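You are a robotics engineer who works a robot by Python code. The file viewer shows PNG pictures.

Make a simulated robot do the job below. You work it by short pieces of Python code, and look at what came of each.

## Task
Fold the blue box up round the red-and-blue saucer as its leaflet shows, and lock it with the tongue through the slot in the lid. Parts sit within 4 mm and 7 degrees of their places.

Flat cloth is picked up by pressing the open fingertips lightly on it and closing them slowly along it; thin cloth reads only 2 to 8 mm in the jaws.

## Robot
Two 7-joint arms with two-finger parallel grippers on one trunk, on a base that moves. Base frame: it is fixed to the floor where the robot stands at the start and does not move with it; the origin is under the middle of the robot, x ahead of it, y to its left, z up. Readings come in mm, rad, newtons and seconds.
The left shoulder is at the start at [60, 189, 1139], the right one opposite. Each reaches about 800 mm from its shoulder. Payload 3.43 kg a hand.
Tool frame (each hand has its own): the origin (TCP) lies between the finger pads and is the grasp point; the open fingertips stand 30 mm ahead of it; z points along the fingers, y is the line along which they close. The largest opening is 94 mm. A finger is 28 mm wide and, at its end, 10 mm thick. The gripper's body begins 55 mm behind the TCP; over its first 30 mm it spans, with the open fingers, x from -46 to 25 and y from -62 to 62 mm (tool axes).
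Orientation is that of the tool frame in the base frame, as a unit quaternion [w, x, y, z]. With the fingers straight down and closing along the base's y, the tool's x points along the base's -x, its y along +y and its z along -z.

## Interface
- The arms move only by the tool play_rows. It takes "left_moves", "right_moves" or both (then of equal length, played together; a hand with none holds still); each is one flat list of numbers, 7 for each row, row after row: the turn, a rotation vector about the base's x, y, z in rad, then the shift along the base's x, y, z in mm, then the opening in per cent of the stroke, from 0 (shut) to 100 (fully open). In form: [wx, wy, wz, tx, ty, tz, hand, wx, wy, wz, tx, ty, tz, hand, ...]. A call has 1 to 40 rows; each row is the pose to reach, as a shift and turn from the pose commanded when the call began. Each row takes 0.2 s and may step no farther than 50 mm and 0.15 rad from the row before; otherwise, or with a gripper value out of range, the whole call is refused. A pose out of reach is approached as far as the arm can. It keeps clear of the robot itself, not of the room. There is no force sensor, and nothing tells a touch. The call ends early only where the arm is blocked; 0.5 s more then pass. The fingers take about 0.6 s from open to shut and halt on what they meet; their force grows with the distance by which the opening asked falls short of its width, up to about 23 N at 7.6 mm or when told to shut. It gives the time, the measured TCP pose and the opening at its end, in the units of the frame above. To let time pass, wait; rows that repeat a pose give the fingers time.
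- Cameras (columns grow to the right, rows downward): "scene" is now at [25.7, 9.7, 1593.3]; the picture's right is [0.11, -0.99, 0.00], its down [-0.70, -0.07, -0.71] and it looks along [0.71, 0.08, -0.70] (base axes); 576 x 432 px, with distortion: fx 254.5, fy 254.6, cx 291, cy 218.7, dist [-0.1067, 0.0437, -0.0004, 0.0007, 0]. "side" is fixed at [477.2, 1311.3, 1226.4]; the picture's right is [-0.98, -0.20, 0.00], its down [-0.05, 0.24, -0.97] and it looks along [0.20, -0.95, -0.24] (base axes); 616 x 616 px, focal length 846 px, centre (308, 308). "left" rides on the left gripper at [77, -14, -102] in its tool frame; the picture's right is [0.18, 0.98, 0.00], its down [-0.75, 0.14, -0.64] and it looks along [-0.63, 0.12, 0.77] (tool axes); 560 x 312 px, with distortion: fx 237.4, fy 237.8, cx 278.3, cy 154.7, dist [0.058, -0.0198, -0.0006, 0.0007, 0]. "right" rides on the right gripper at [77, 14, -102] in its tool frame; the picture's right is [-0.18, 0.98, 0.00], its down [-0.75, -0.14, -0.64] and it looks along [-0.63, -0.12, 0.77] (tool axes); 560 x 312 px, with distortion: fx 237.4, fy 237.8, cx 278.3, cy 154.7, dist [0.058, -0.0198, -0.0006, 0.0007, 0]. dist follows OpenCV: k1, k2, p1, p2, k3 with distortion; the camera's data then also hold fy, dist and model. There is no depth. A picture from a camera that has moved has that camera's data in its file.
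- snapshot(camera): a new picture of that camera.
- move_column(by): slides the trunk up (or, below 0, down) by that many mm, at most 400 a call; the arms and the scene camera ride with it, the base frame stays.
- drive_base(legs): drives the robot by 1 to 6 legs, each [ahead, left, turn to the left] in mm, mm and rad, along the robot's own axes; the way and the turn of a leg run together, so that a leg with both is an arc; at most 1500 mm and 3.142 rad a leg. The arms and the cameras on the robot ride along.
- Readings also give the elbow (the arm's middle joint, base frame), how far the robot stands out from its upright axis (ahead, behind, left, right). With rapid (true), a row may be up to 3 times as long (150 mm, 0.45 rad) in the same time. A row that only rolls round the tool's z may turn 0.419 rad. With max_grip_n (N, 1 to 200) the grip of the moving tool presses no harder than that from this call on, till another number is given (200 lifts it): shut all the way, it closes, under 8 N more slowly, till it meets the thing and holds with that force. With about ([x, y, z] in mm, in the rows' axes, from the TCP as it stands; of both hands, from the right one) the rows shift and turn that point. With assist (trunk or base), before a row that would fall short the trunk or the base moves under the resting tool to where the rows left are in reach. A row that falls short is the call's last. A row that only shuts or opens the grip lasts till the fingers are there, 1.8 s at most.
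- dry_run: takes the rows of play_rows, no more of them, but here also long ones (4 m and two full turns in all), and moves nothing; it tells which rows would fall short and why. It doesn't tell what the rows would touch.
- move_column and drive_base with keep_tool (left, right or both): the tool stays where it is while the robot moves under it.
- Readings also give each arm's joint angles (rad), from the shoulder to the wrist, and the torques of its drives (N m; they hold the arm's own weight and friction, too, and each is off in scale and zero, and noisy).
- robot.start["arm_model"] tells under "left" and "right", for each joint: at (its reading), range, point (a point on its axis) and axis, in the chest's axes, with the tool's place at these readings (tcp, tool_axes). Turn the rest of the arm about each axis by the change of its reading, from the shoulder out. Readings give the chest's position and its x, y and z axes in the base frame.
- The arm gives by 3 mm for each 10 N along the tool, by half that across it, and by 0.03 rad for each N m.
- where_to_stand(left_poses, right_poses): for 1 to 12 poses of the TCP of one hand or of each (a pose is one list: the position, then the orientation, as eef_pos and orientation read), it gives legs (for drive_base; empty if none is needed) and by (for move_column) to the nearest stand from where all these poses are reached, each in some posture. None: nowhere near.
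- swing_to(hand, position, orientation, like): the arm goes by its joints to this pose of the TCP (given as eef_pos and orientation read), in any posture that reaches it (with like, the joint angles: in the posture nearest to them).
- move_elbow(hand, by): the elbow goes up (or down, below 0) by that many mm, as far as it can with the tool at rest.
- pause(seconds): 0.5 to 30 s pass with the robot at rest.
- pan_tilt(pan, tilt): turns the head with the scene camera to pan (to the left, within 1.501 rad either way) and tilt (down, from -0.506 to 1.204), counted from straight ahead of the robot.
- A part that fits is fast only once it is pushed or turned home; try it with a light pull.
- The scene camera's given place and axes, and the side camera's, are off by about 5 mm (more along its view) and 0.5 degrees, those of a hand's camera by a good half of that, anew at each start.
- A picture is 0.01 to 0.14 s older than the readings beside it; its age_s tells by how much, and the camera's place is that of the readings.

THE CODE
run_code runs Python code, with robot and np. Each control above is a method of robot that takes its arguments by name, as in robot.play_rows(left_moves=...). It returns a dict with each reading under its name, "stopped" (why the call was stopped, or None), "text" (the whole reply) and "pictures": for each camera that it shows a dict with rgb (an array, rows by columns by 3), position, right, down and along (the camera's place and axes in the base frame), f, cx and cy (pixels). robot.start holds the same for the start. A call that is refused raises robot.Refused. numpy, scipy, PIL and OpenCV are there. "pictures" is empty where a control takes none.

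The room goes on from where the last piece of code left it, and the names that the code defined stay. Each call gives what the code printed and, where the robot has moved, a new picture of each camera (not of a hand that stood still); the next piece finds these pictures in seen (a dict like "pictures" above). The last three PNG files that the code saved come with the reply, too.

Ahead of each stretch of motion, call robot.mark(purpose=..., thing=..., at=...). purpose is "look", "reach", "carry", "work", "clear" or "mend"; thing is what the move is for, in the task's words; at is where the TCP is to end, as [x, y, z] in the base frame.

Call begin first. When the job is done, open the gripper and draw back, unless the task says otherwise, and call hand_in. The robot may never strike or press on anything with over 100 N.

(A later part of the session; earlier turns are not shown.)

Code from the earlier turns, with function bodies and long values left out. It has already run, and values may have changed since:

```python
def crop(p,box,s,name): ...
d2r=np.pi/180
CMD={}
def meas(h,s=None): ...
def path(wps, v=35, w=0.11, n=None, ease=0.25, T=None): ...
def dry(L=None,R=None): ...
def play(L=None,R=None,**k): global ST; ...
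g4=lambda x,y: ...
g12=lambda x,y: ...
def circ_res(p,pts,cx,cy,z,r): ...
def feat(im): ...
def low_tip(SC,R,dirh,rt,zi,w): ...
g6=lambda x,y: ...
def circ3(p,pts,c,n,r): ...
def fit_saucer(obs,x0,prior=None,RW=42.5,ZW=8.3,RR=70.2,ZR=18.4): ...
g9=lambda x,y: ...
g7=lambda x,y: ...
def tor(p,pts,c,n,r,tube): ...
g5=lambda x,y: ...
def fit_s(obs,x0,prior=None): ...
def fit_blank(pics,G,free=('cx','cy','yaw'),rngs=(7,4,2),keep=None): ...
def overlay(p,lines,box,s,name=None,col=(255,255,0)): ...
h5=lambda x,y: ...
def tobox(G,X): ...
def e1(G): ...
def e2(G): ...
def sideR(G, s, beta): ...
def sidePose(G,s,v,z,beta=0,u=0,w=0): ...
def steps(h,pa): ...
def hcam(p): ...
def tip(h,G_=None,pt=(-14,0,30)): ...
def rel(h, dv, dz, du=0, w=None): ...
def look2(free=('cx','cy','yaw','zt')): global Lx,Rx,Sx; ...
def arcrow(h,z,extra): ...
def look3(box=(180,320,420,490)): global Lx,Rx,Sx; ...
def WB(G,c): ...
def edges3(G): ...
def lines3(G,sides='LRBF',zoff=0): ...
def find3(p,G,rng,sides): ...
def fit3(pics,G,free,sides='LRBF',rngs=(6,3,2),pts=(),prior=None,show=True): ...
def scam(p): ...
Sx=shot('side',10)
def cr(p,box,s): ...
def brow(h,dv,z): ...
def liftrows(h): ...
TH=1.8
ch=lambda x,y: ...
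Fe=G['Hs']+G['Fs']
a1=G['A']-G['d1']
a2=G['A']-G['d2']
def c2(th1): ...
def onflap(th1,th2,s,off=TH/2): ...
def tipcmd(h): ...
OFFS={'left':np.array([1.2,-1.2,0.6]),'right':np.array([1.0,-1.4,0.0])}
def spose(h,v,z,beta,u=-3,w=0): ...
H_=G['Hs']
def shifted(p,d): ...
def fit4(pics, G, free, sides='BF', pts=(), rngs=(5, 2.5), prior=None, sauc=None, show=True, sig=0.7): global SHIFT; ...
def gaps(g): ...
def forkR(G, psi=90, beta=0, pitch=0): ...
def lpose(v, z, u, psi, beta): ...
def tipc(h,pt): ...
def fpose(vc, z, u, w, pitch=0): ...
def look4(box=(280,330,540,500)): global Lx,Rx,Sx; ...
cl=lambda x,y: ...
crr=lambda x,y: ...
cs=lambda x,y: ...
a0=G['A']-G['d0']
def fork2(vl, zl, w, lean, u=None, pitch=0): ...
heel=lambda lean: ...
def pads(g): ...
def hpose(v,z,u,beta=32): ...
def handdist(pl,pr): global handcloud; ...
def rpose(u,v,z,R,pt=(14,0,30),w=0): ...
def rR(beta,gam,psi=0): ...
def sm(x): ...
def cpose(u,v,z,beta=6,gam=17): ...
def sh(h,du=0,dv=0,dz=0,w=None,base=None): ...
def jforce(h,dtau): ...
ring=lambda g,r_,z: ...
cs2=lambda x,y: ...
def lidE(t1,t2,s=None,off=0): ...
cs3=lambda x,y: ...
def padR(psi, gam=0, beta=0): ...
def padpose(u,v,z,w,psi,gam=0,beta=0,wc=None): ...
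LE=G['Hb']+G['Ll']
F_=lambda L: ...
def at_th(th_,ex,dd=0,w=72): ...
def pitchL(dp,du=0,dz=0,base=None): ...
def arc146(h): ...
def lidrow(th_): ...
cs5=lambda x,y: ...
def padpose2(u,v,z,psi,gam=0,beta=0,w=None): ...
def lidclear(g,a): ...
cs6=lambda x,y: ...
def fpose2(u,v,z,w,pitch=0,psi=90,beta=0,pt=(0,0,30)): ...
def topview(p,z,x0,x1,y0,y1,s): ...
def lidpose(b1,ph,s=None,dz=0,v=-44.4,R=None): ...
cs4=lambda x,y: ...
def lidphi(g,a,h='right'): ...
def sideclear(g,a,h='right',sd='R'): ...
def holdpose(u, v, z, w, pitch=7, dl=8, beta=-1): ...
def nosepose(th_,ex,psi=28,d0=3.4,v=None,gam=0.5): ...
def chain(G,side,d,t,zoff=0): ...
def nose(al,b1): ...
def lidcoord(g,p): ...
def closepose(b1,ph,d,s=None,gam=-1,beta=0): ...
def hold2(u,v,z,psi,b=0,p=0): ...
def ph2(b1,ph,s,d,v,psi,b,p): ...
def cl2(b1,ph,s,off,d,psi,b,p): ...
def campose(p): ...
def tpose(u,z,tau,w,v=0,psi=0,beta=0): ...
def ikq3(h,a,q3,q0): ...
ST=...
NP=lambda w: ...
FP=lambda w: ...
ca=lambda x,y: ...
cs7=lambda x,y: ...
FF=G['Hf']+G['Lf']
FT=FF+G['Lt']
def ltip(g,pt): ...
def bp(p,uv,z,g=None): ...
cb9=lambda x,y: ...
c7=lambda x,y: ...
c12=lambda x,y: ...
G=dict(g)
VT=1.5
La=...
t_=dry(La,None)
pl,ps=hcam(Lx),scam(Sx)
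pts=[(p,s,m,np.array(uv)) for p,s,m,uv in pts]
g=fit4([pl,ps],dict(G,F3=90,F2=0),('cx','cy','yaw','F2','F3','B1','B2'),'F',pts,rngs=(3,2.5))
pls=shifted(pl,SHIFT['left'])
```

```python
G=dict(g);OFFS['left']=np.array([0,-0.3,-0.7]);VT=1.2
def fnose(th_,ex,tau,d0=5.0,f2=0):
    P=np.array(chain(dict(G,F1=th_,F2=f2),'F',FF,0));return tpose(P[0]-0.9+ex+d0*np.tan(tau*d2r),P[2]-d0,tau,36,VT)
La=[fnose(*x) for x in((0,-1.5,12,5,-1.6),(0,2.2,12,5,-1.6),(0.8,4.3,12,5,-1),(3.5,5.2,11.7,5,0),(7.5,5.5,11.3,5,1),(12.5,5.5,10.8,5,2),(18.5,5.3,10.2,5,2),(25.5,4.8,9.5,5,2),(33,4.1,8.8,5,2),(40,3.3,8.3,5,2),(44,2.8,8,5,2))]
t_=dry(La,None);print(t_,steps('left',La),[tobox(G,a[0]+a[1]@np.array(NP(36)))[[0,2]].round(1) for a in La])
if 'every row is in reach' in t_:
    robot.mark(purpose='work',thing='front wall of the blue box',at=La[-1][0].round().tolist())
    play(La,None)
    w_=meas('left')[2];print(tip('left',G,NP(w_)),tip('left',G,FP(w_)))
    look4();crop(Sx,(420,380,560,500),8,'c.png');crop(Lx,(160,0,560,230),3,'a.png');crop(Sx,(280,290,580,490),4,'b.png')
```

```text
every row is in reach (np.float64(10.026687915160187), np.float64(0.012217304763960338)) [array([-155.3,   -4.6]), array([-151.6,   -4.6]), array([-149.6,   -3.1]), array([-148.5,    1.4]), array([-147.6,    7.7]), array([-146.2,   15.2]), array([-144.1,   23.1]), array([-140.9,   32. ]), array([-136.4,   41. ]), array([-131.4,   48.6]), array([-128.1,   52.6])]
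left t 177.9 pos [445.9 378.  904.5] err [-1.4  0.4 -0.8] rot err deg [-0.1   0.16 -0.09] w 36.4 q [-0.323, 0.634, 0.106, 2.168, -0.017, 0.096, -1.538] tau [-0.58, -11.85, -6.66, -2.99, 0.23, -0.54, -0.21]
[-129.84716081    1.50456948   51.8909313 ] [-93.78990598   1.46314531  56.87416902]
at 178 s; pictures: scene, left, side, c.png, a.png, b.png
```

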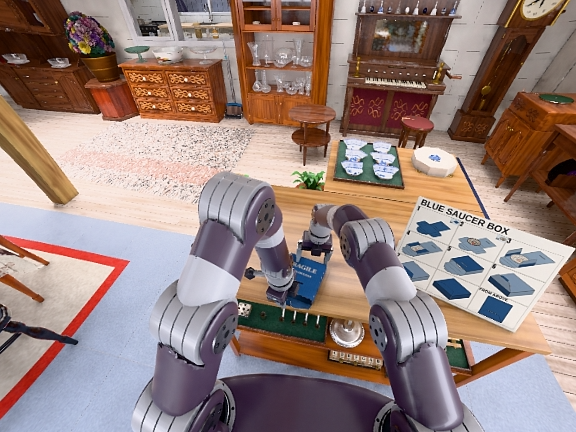

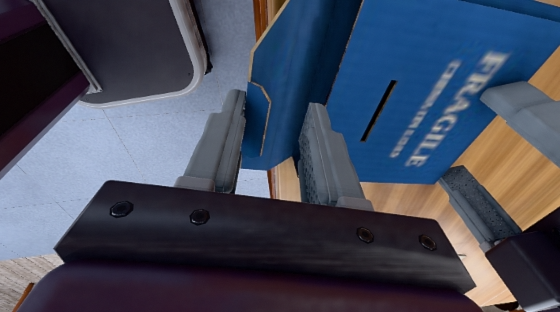

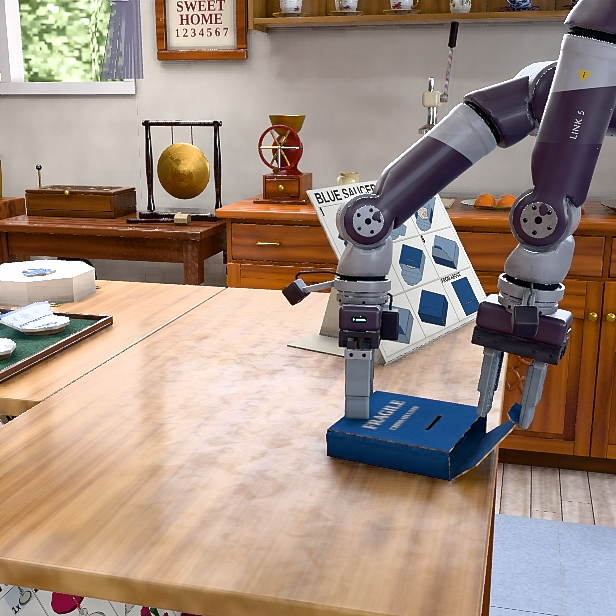

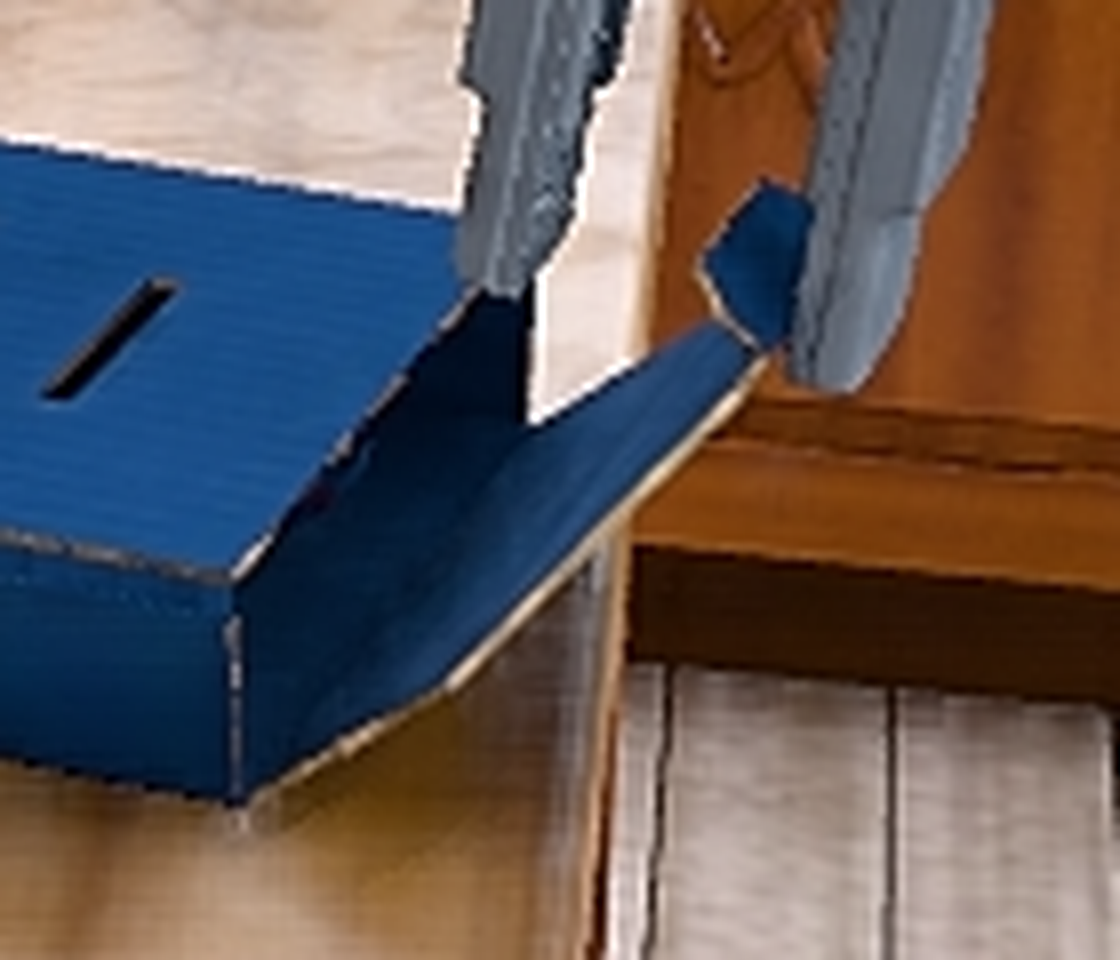

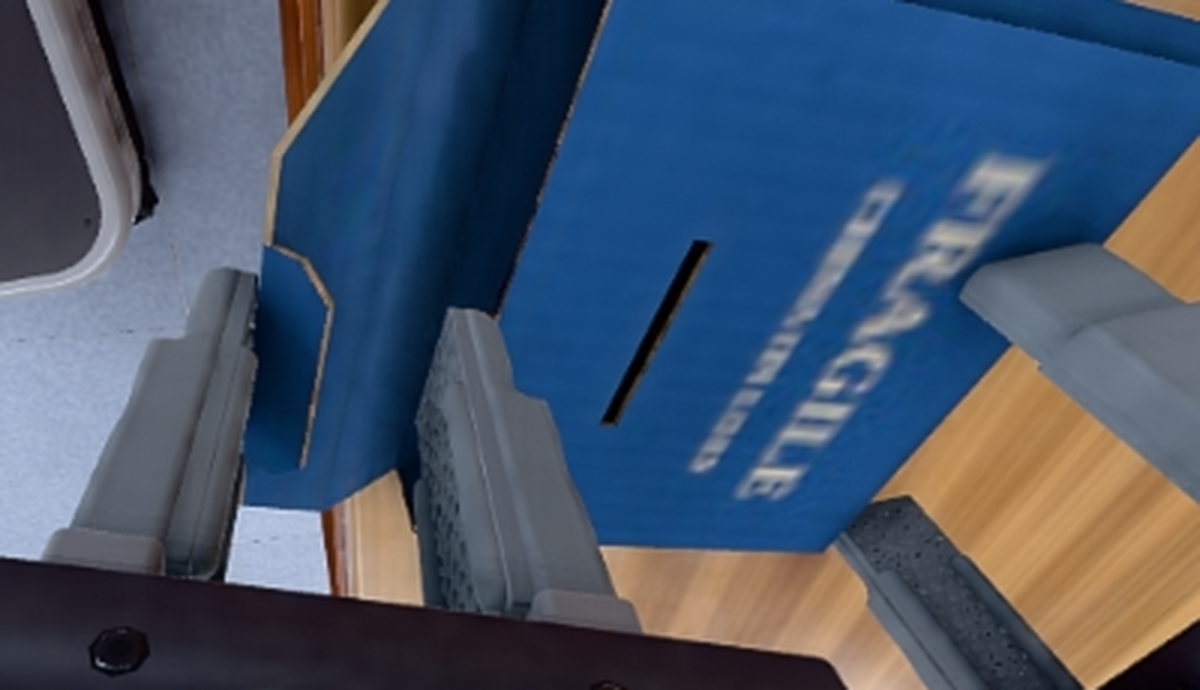

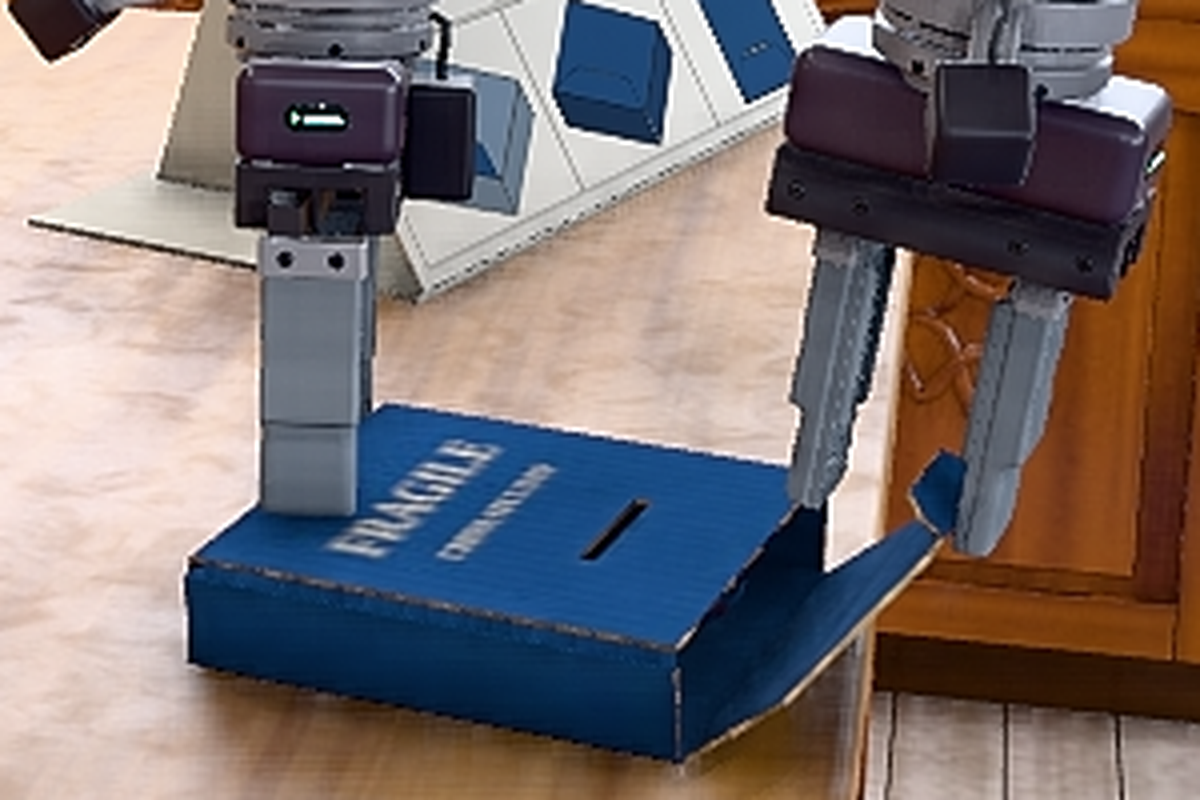

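```python
print(FF,FT,LE,H_,Fe,a0,a1,a2,TH)
look4()
```

```text
79.10517675961088 94.1079767962325 178.16737009831417 30.096732263778193 70.05371777995697 73.43331734308094 72.97366281063626 61.06550284755333 1.8
at 178 s; pictures: a.png, b.png, c.png
```

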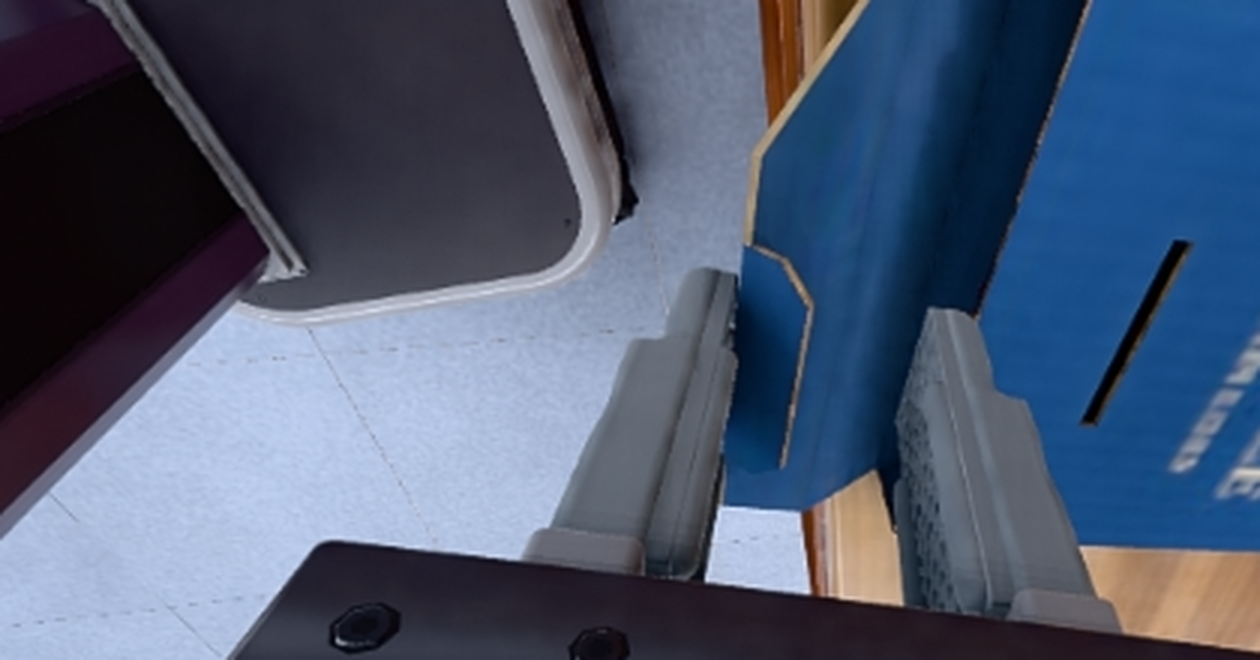

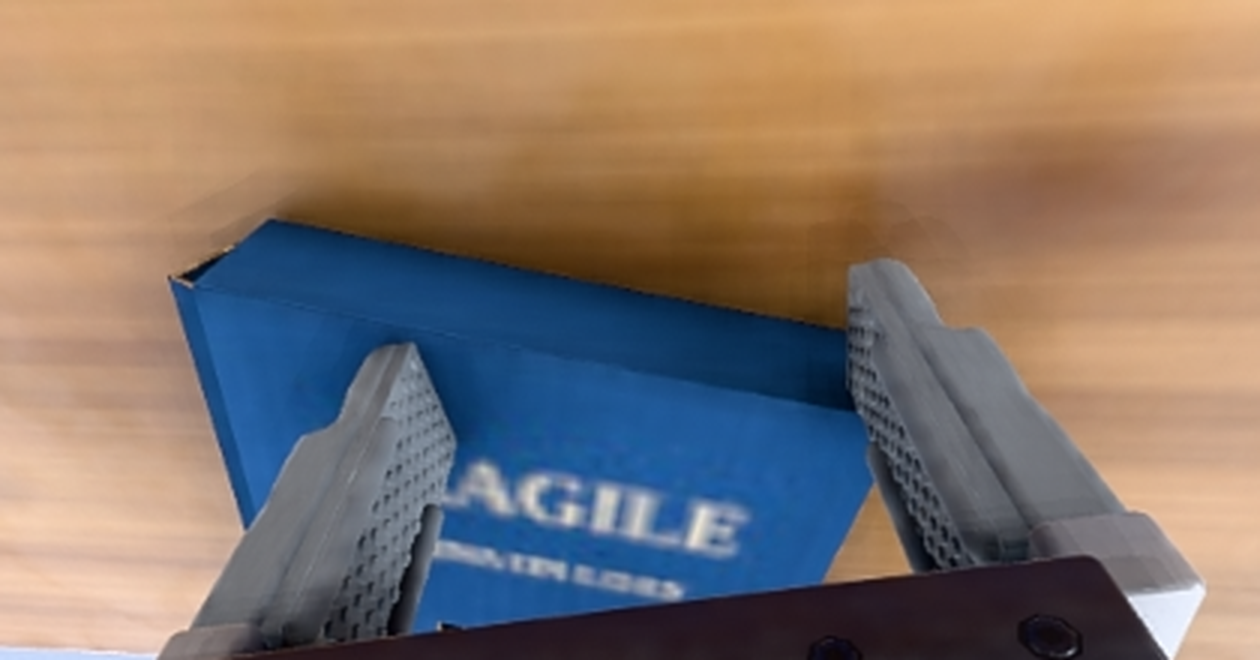

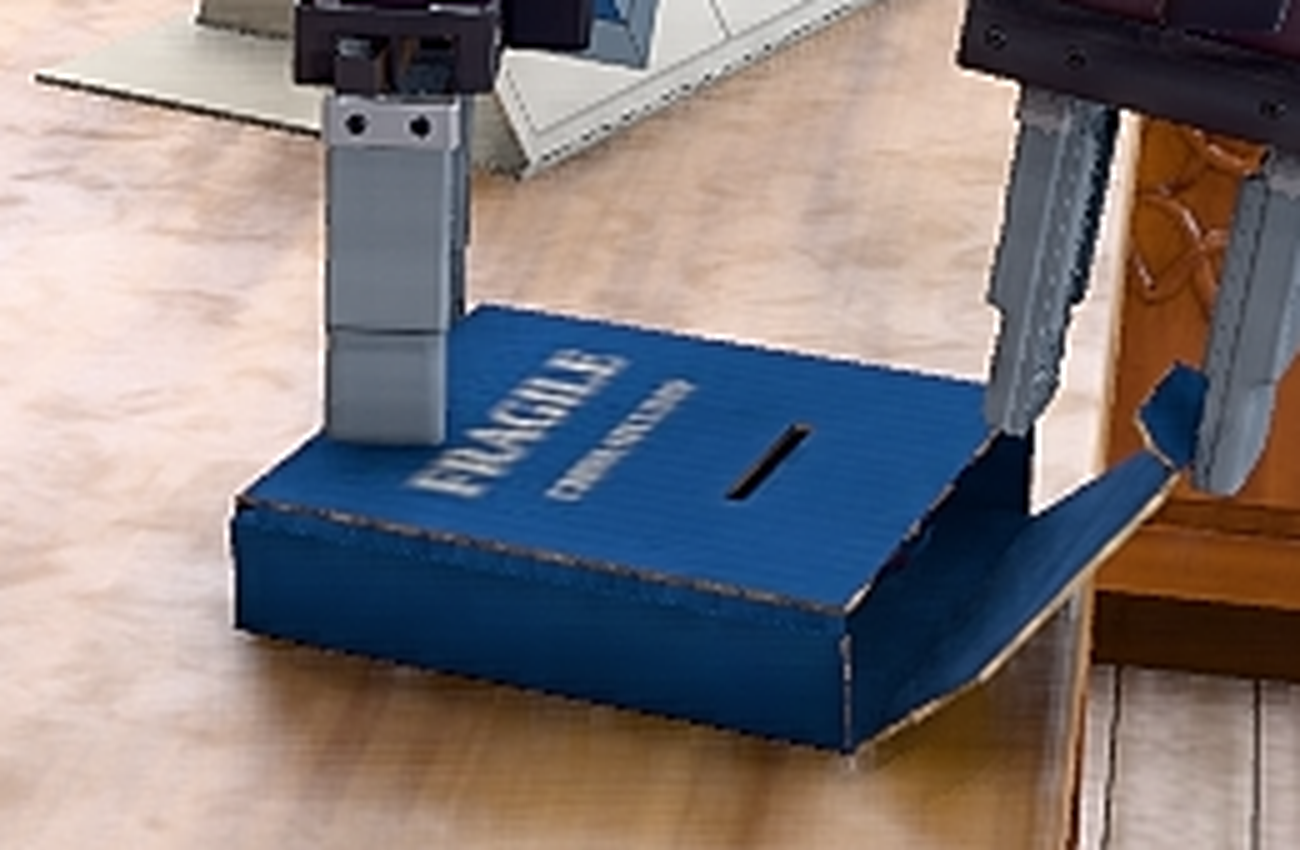

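```python
Lc,Rc,Sc=hcam(Lx),hcam(Rx),scam(Sx)
g=dict(G,F1=44,F2=2)
overlay(Sc,lines3(g),(280,330,540,500),5,'c.png')
overlay(Lc,lines3(g),(160,0,560,230),3,'a.png')
```

```text
at 178 s; pictures: c.png, a.png
```

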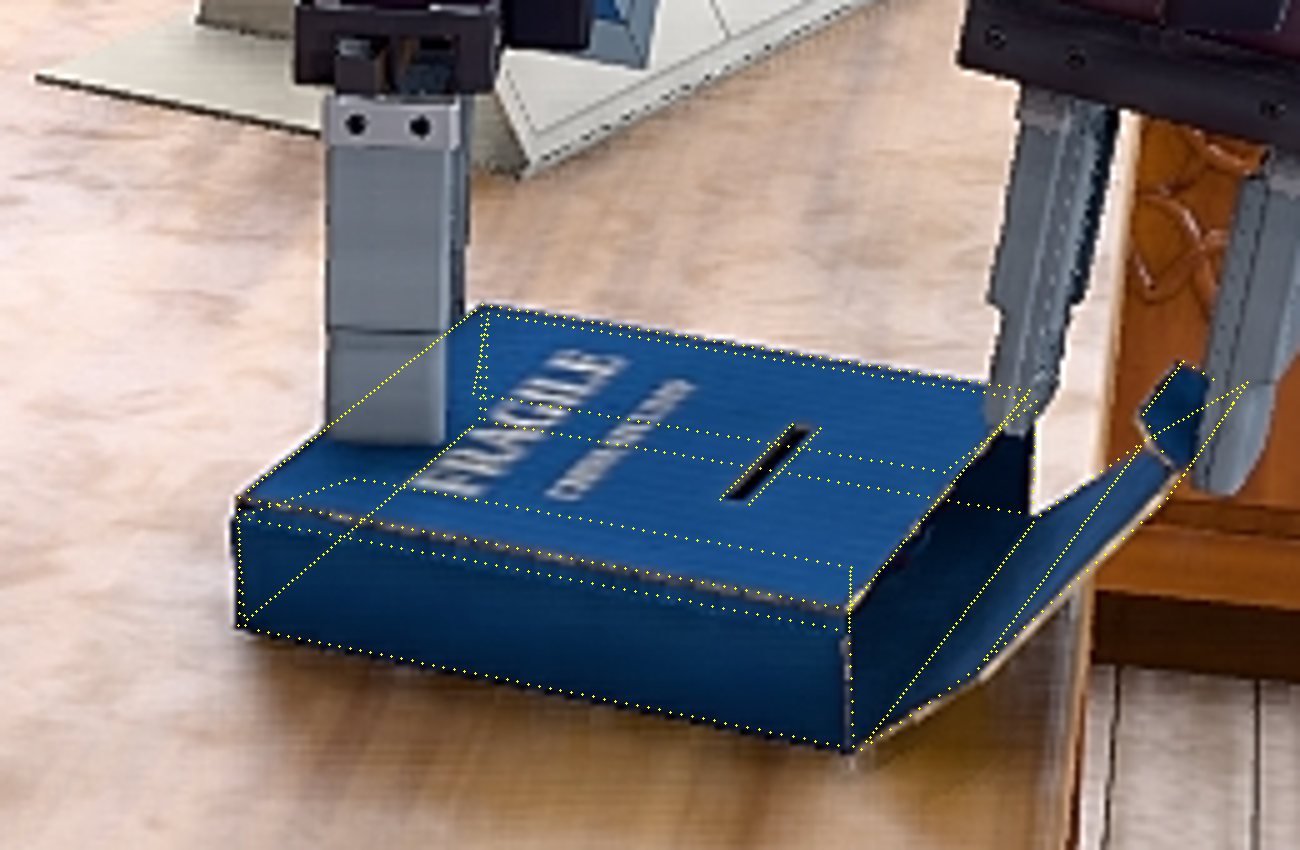

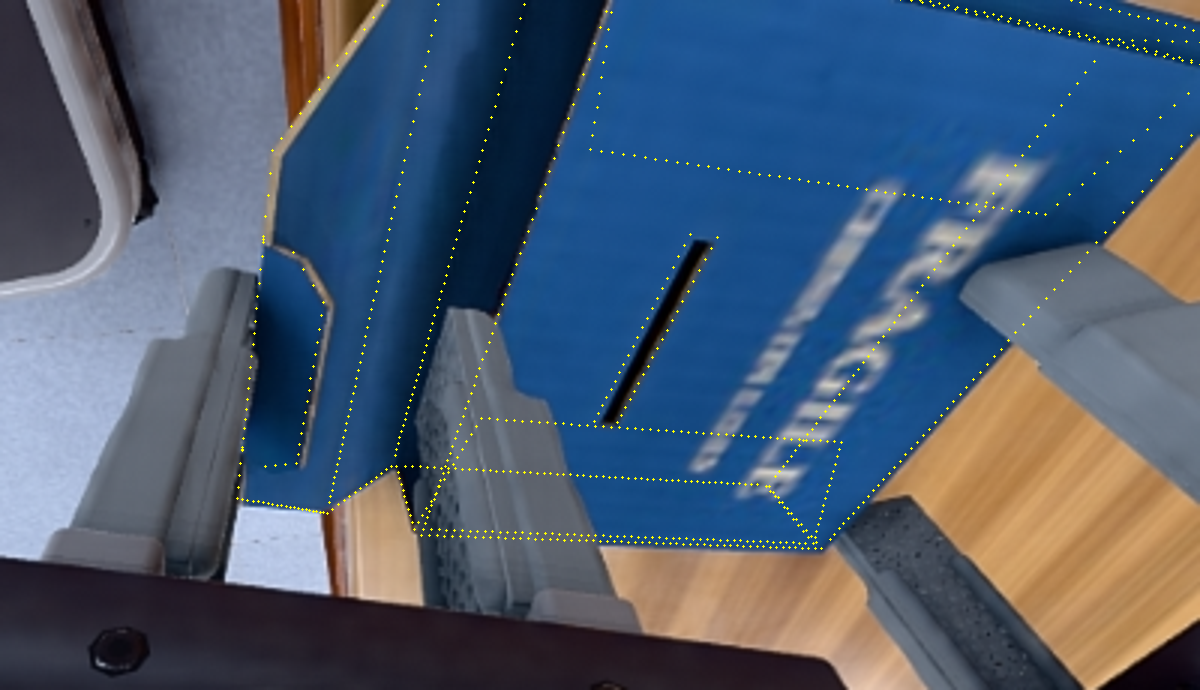

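```python
cL=lambda x,y:np.array((160+x/3-.5,y/3-.5)); cS=lambda x,y:np.array((280+x/5-.5,330+y/5-.5))
pts=[(Lc,'F',(FF,G['Wn']),cL(278,154)),(Lc,'F',(FF,25),cL(271,246)),(Lc,'F',(FT,19),cL(331,303)),(Lc,'F',(FT,-19),cL(303,465)),
     (Sc,'F',(G['Hf'],G['Wf']),cS(983,681)),(Sc,'F',(0.01,G['Wf']),cS(853,752))]
g=fit4([Lc,Rc,Sc],dict(G,F1=44,F2=2),('cx','cy','yaw','F1','F2','F3','B1','B2'),'BF',pts,(3,2))
print(ltip(g,NP(36)),tip('left',g,NP(36)),tipc('left',NP(36)),chain(g,'F',FF,0))
# slot edges on the lid's top
crop(Lc,(330,60,430,160),10,'a.png')
def fedge(F1,F2,s,tau,eu=0,ez=0,w=36,g=None):
    P=np.array(chain(dict(g or G,F1=F1,F2=F2),'F',G['Hf']+s,0,-0.9));return tpose(P[0]+eu,P[2]+ez,tau,w,VT)
for F1,F2,tau in[(91,0,10),(91,30,10),(91,60,10),(89,75,10),(89,90,10),(89,90,6),(89,90,14)]:
    a=fedge(F1,F2,37,tau); print(F1,F2,tau,handdist([a],[CMD['right']]),tobox(G,a[0]+a[1]@np.array(FP(36))).round(1))
```

```text
cx=557.8±0.5 cy=347.2±0.8 yaw=-0.2633±0.003 F1=43.3±1.0 F2=4.8±1.6 F3=89.6±2.2 B1=87.7±1.7 B2=92.6±1.8 [32, 14, 65] rms 0.51 shifts [ 0.3  1.5  0.3  0.  -1.7  0.6 -0.   0.   0. ]
point residuals [(1.3, 0.5), (0.3, -1.6), (0.6, 1.0), (-0.2, 0.4), (-1.7, -2.1), (0.5, -0.3)]
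[-129.92229704    1.87825968   52.2554477 ] [-129.81716859    0.40117123   51.91831172] [-128.13084806    1.5          52.63759323] (np.float64(-129.82872701565043), 0, np.float64(57.7452281235029))
91 0 10 [48.] [-39.1   1.5  79.9]
91 30 10 [29.] [-20.6   1.5  75.1]
91 60 10 [15.] [-6.9  1.5 61.7]
89 75 10 [12.] [-4.8  1.5 54. ]
89 90 10 [11.] [-3.1  1.5 44.5]
89 90 6 [4.] [-2.7  1.5 42. ]
89 90 14 [17.] [-3.6  1.5 46.9]
at 178 s; pictures: a.png
```

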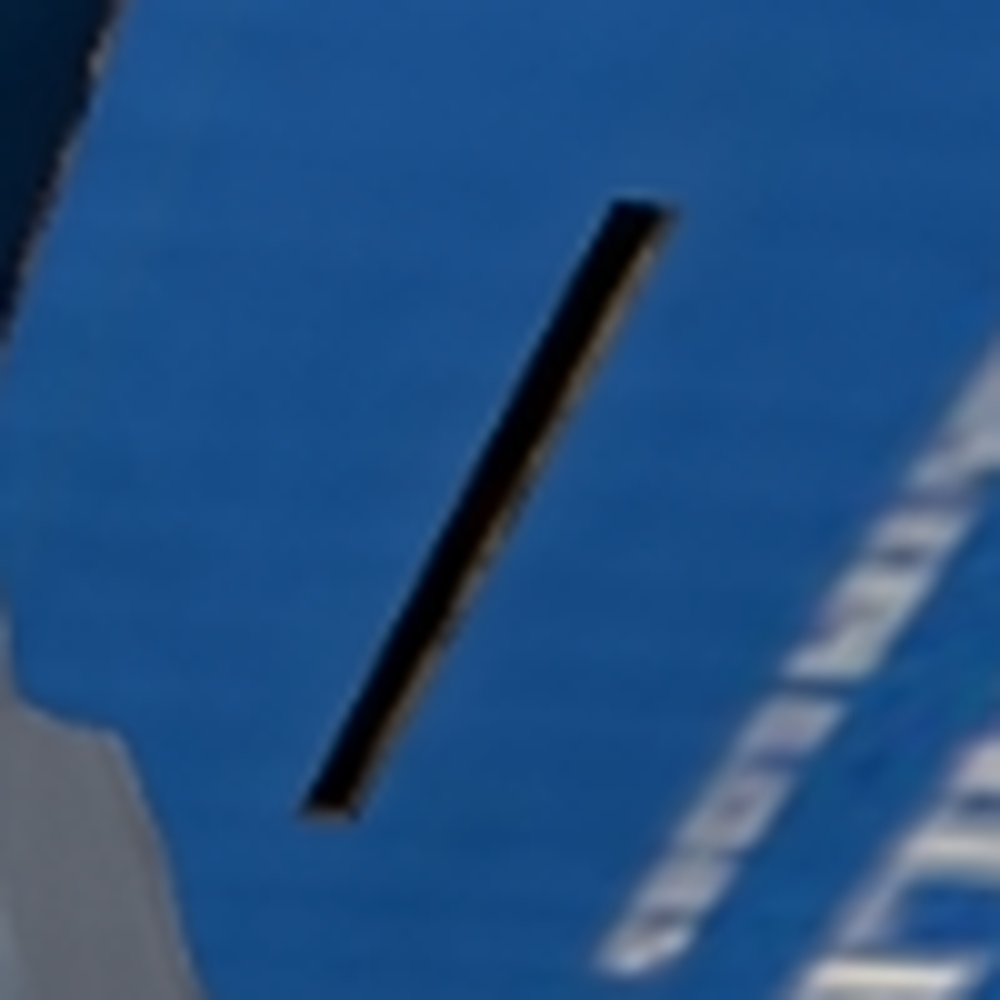

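```python
c10=lambda x,y:(330+x/10-.5,60+y/10-.5)
Ls=shifted(Lc,SHIFT['left'])
zl=chain(g,'B',135,0,-0.9)[2];print('lid top',zl,'lid edge',chain(g,'B',LE,0))
for q in[(612,203),(682,208),(300,812),(358,818)]: print(bp(Ls,c10(*q),zl,g))
for q in[(118,20),(5,335)]: print('edge',bp(Ls,c10(*q),zl-0.9,g))
G.update({k:g[k] for k in('cx','cy','yaw','F1','F2','F3')});G['yaw']=(g['yaw']*2-0.2532)/3
wps=[CMD['left']]+[fnose(th,ex,tau,d0,2) for th,ex,tau,d0 in[(52,2.5,8.5,5),(60,2.2,9,5),(68,2,10,5),(76,1.8,11,5.5)]]+[fedge(84,2,37.8,12,1.5),fedge(89,2,37.3,12,1.5)]
for a in wps: print(tobox(G,a[0]+a[1]@np.array(NP(36))).round(1))
pa=path(wps,v=7,w=0.05);print(len(pa),steps('left',pa),handdist(pa[-1:],[CMD['right']]));print(dry(pa))
```

```text
lid top 33.39518231245531 lid edge (np.float64(-69.69544221073437), 0, np.float64(32.224064569332505))
[-31.2  26.9]
[-25.8  27.2]
[-30.5 -26.4]
[-25.  -26.6]
edge [-70.8  33.8]
edge [-70.7  11.9]
[-128.3    0.8   52.6]
[-120.     1.5   59.9]
[-111.     1.5   65.9]
[-101.1    1.5   70.5]
[-90.6   1.5  73.2]
[-80.6   1.5  74.1]
[-74.3   1.5  74. ]
11 (np.float64(6.435646217586915), np.float64(0.012275121918216572)) [52.]
every row is in reach
at 178 s; pictures: scene, side
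```

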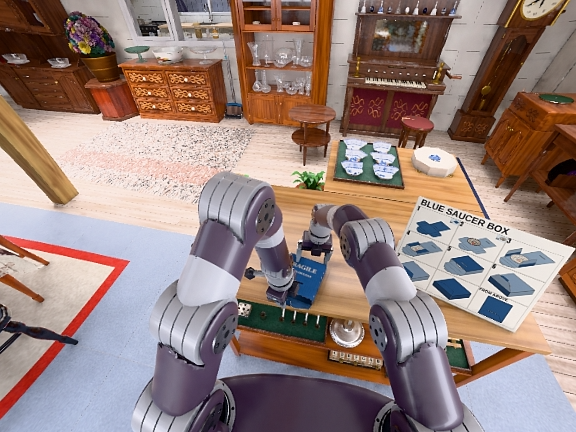

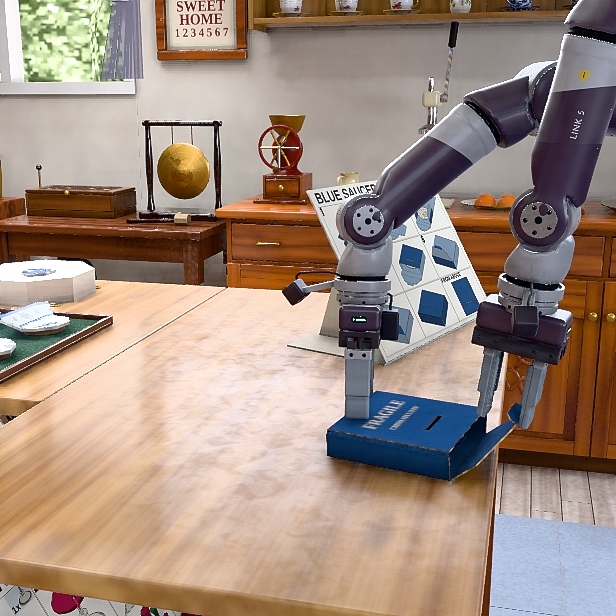

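```python
robot.mark(purpose='work',thing='front wall of the blue box',at=[float(x) for x in pa[-1][0]])
play(pa)
def lookF(box=(340,330,540,490)):
    global Lc,Rc,Sc
    look4(); Lc,Rc,Sc=hcam(Lx),hcam(Rx),scam(Sx)
    crop(Lc,(160,0,560,230),3,'a.png');crop(Sc,(280,330,540,500),5,'c.png')
lookF()
print(tip('left',G,NP(36)),tipc('left',NP(36)))
```

```text
left t 180.5 pos [496.7 365.4 926.3] err [-0.7  0.6 -1.2] rot err deg [ 0.13  0.02 -0.3 ] w 36.1 q [-0.319, 0.654, 0.052, 2.046, -0.005, 0.182, -1.56] tau [0.05, -11.87, -7.23, -3.68, -0.04, -0.24, -0.02]
[-75.16243581   1.99217879  72.82469212] [-74.27774839   1.5         73.98809707]
at 180 s; pictures: scene, left, side, b.png, a.png, c.png
```

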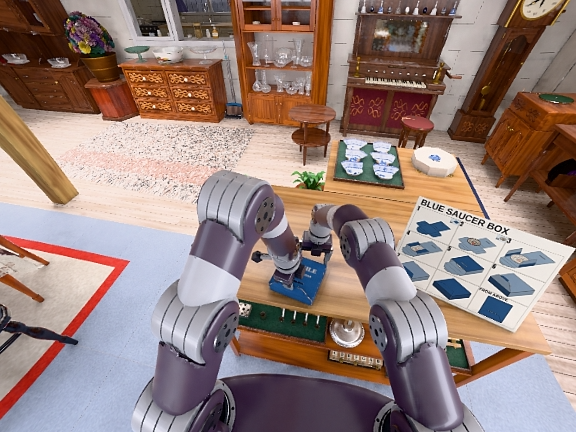

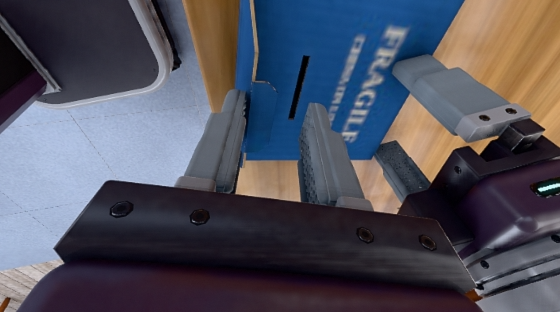

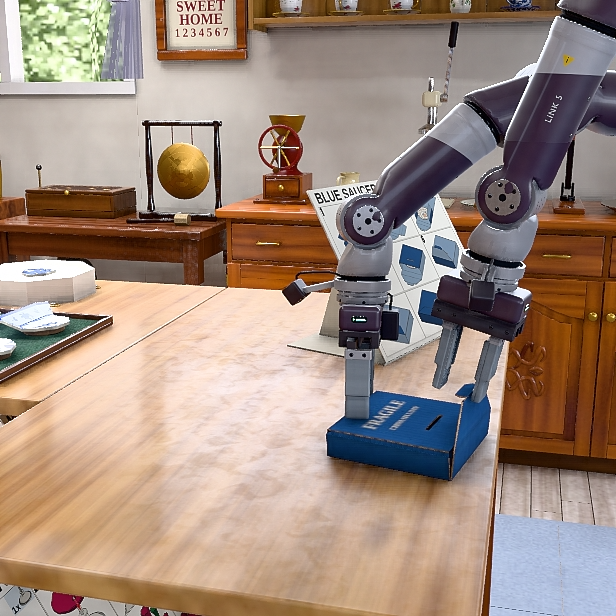

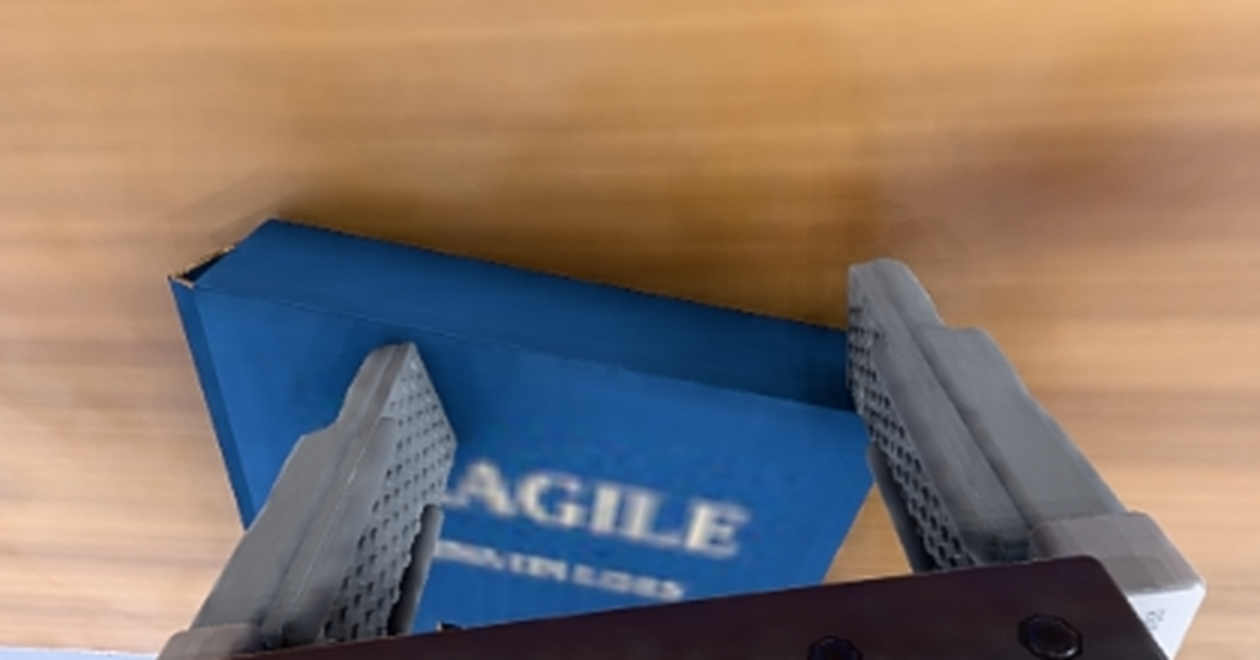

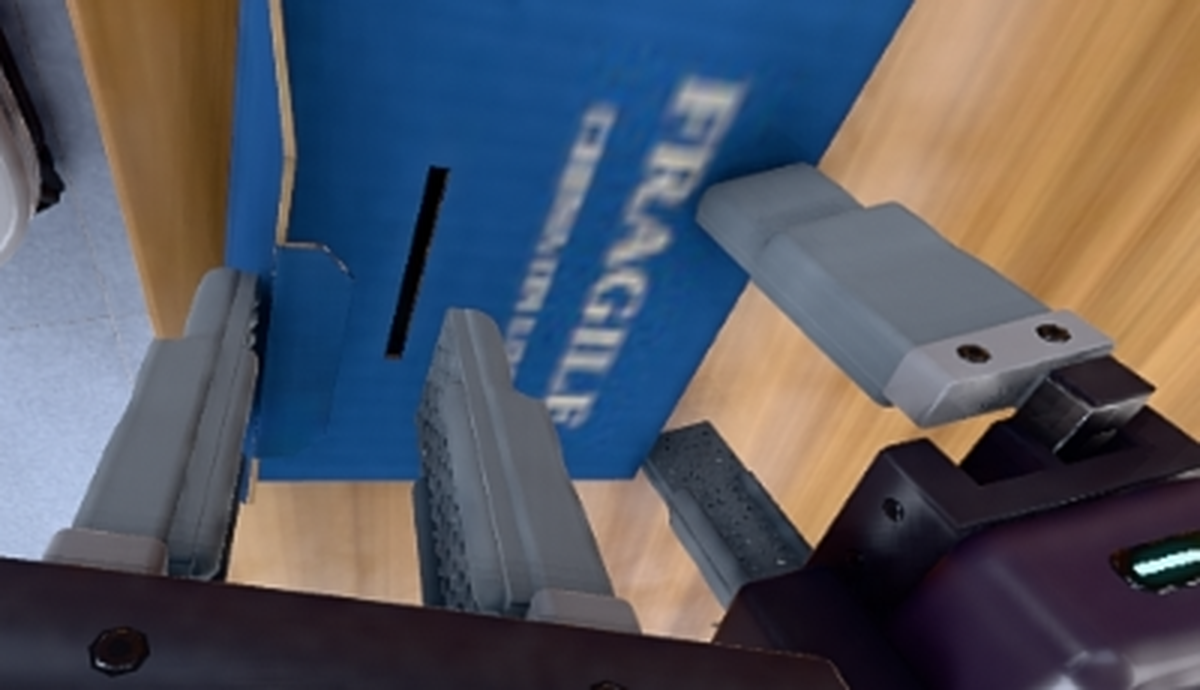

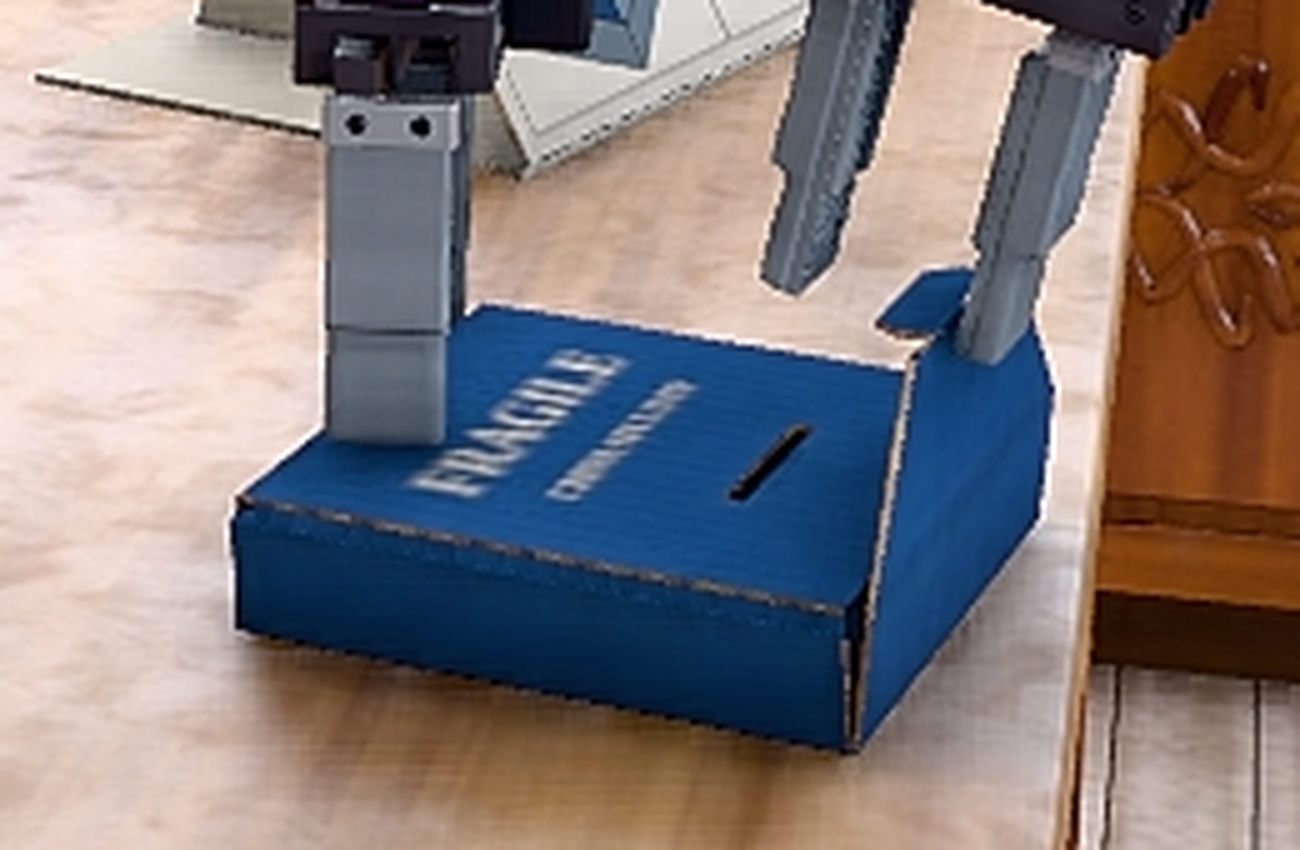

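```python
pts=[(Lc,'F',(FF,G['Wn']),cL(290,155)),(Lc,'F',(FF,25),cL(281,245)),(Lc,'F',(FT,19),cL(353,277)),
     (Sc,'F',(G['Hf'],G['Wf']),cS(874,596)),(Sc,'F',(0.01,G['Wf']),cS(857,750)),(Sc,'F',(FF,G['Wn']),cS(908,372)),(Sc,'F',(FT,19),cS(877,322))]
g=fit4([Lc,Rc,Sc],dict(G,F1=85,F2=8),('cx','cy','yaw','F1','F2','F3','B1','B2'),'BF',pts,(3,2))
print(ltip(g,NP(36)),[np.round(chain(g,'F',d,0),1) for d in(G['Hf'],FF,FT)])
overlay(Sc,lines3(g,'BF'),(420,370,520,490),9,'c.png')
overlay(shifted(Lc,SHIFT['left']),lines3(g,'BF'),(200,0,400,180),5,'a.png')
```

```text
cx=558.2±0.5 cy=348.5±0.5 yaw=-0.2491±0.003 F1=86.4±1.2 F2=8.4±1.8 F3=88.2±2.1 B1=89.1±1.7 B2=91.2±1.8 [24, 14, 52] rms 0.52 shifts [ 0.8 -0.1 -0.  -0.2 -0.2  0.1 -0.1  0.  -0.1]
point residuals [(-1.7, 0.5), (-1.5, -0.7), (-0.5, 0.2), (0.3, 1.6), (0.4, 0.3), (1.1, -2.6), (-0.5, 0.4)]
[-74.40154951   1.56775137  72.80142395] [array([-77.1,   0. ,  35.9]), array([-73.5,   0. ,  79.8]), array([-58.5,   0. ,  79. ])]
at 180 s; pictures: c.png, a.png
```

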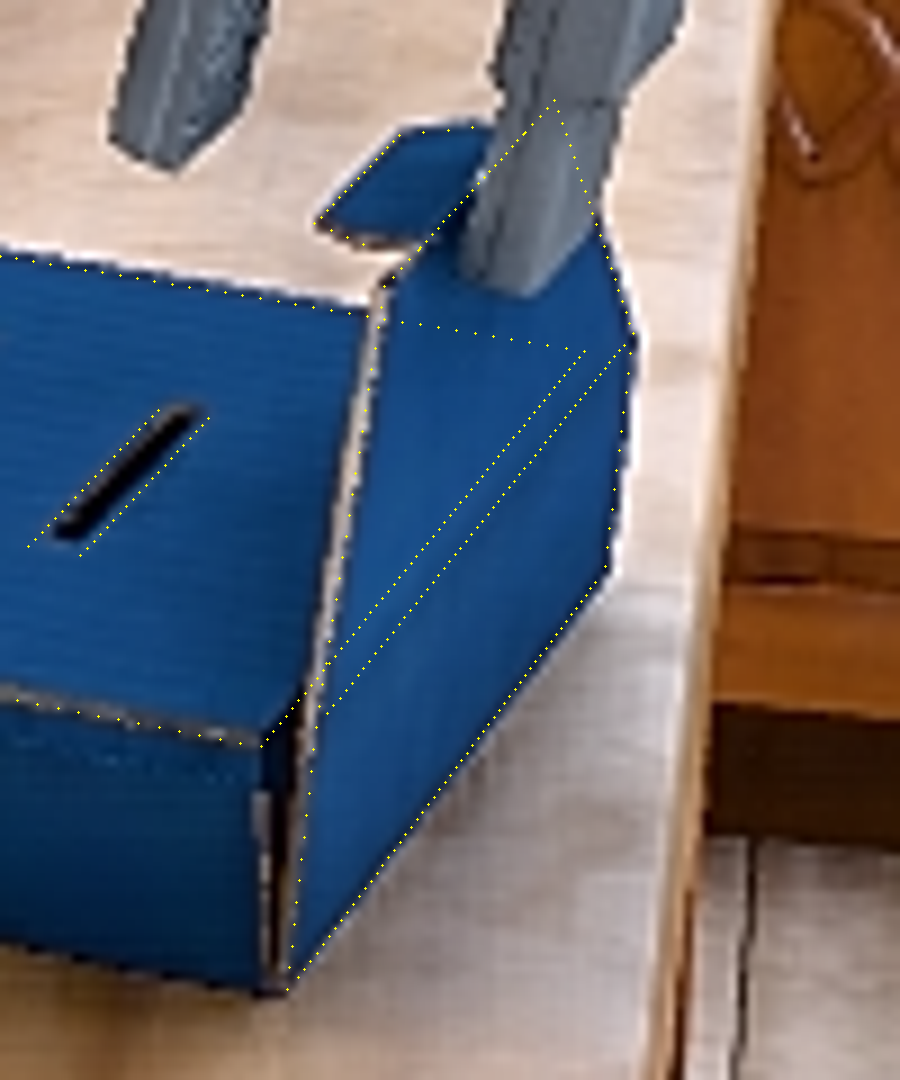

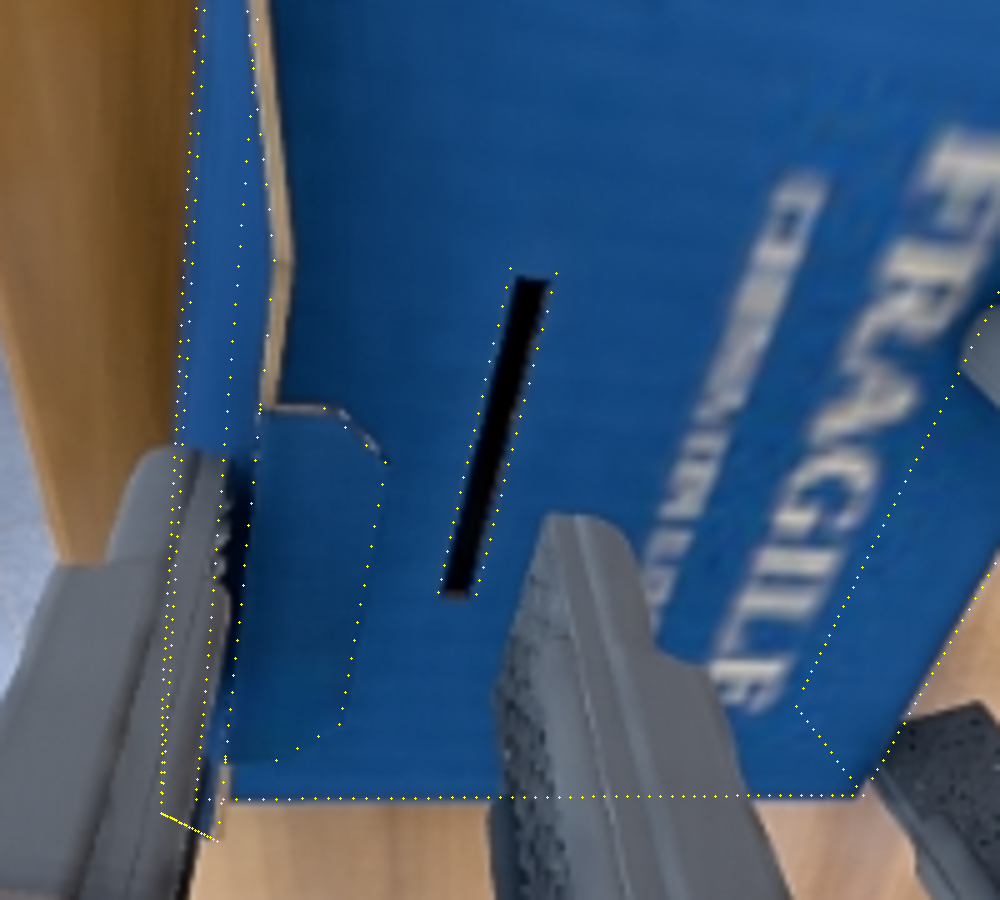

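```python
G.update(cx=557.9,cy=347.8,yaw=-0.255,F1=86.4,F2=8.4,F3=89)
wps=[CMD['left']]+[fedge(F1,F2,37,12,eu,ez) for F1,F2,eu,ez in[(91,10,1.3,0),(91,22,1.3,0),(91,35,1.2,-0.2),(90.5,47,1,-0.4),(90,58,0.8,-0.6)]]
for a in wps: print(tobox(G,a[0]+a[1]@np.array(NP(36))).round(1))
pa=path(wps,v=5.5,w=0.05);print(len(pa),steps('left',pa),handdist(pa[-1:],[CMD['right']]))
robot.mark(purpose='work',thing='front flap of the blue box',at=[float(x) for x in pa[-1][0]])
play(pa);lookF();print(tip('left',G,NP(36)),tipc('left',NP(36)))
crop(Lc,(200,0,400,180),5,'a.png');crop(Sc,(410,360,510,490),8,'c.png')
```

```text
[-74.2   1.3  74. ]
[-66.8   1.5  73.2]
[-59.4   1.5  71.1]
[-52.1   1.5  66.9]
[-46.9   1.5  61.9]
[-43.2   1.5  56.5]
9 (np.float64(5.073962428424887), np.float64(0.002513005819247156)) [19.]
left t 182.5 pos [525.9 357.3 909.9] err [-1.6  0.  -0. ] rot err deg [ 0.22 -0.15 -0.08] w 36.1 q [-0.321, 0.756, 0.038, 1.918, -0.03, 0.216, -1.527] tau [0.35, -11.88, -6.95, -3.73, 0.06, -0.26, -0.1]
[-44.67945259   1.28014059  56.39592331] [-43.215718     1.5         56.45367031]
at 183 s; pictures: scene, left, side, b.png, a.png, c.png
```

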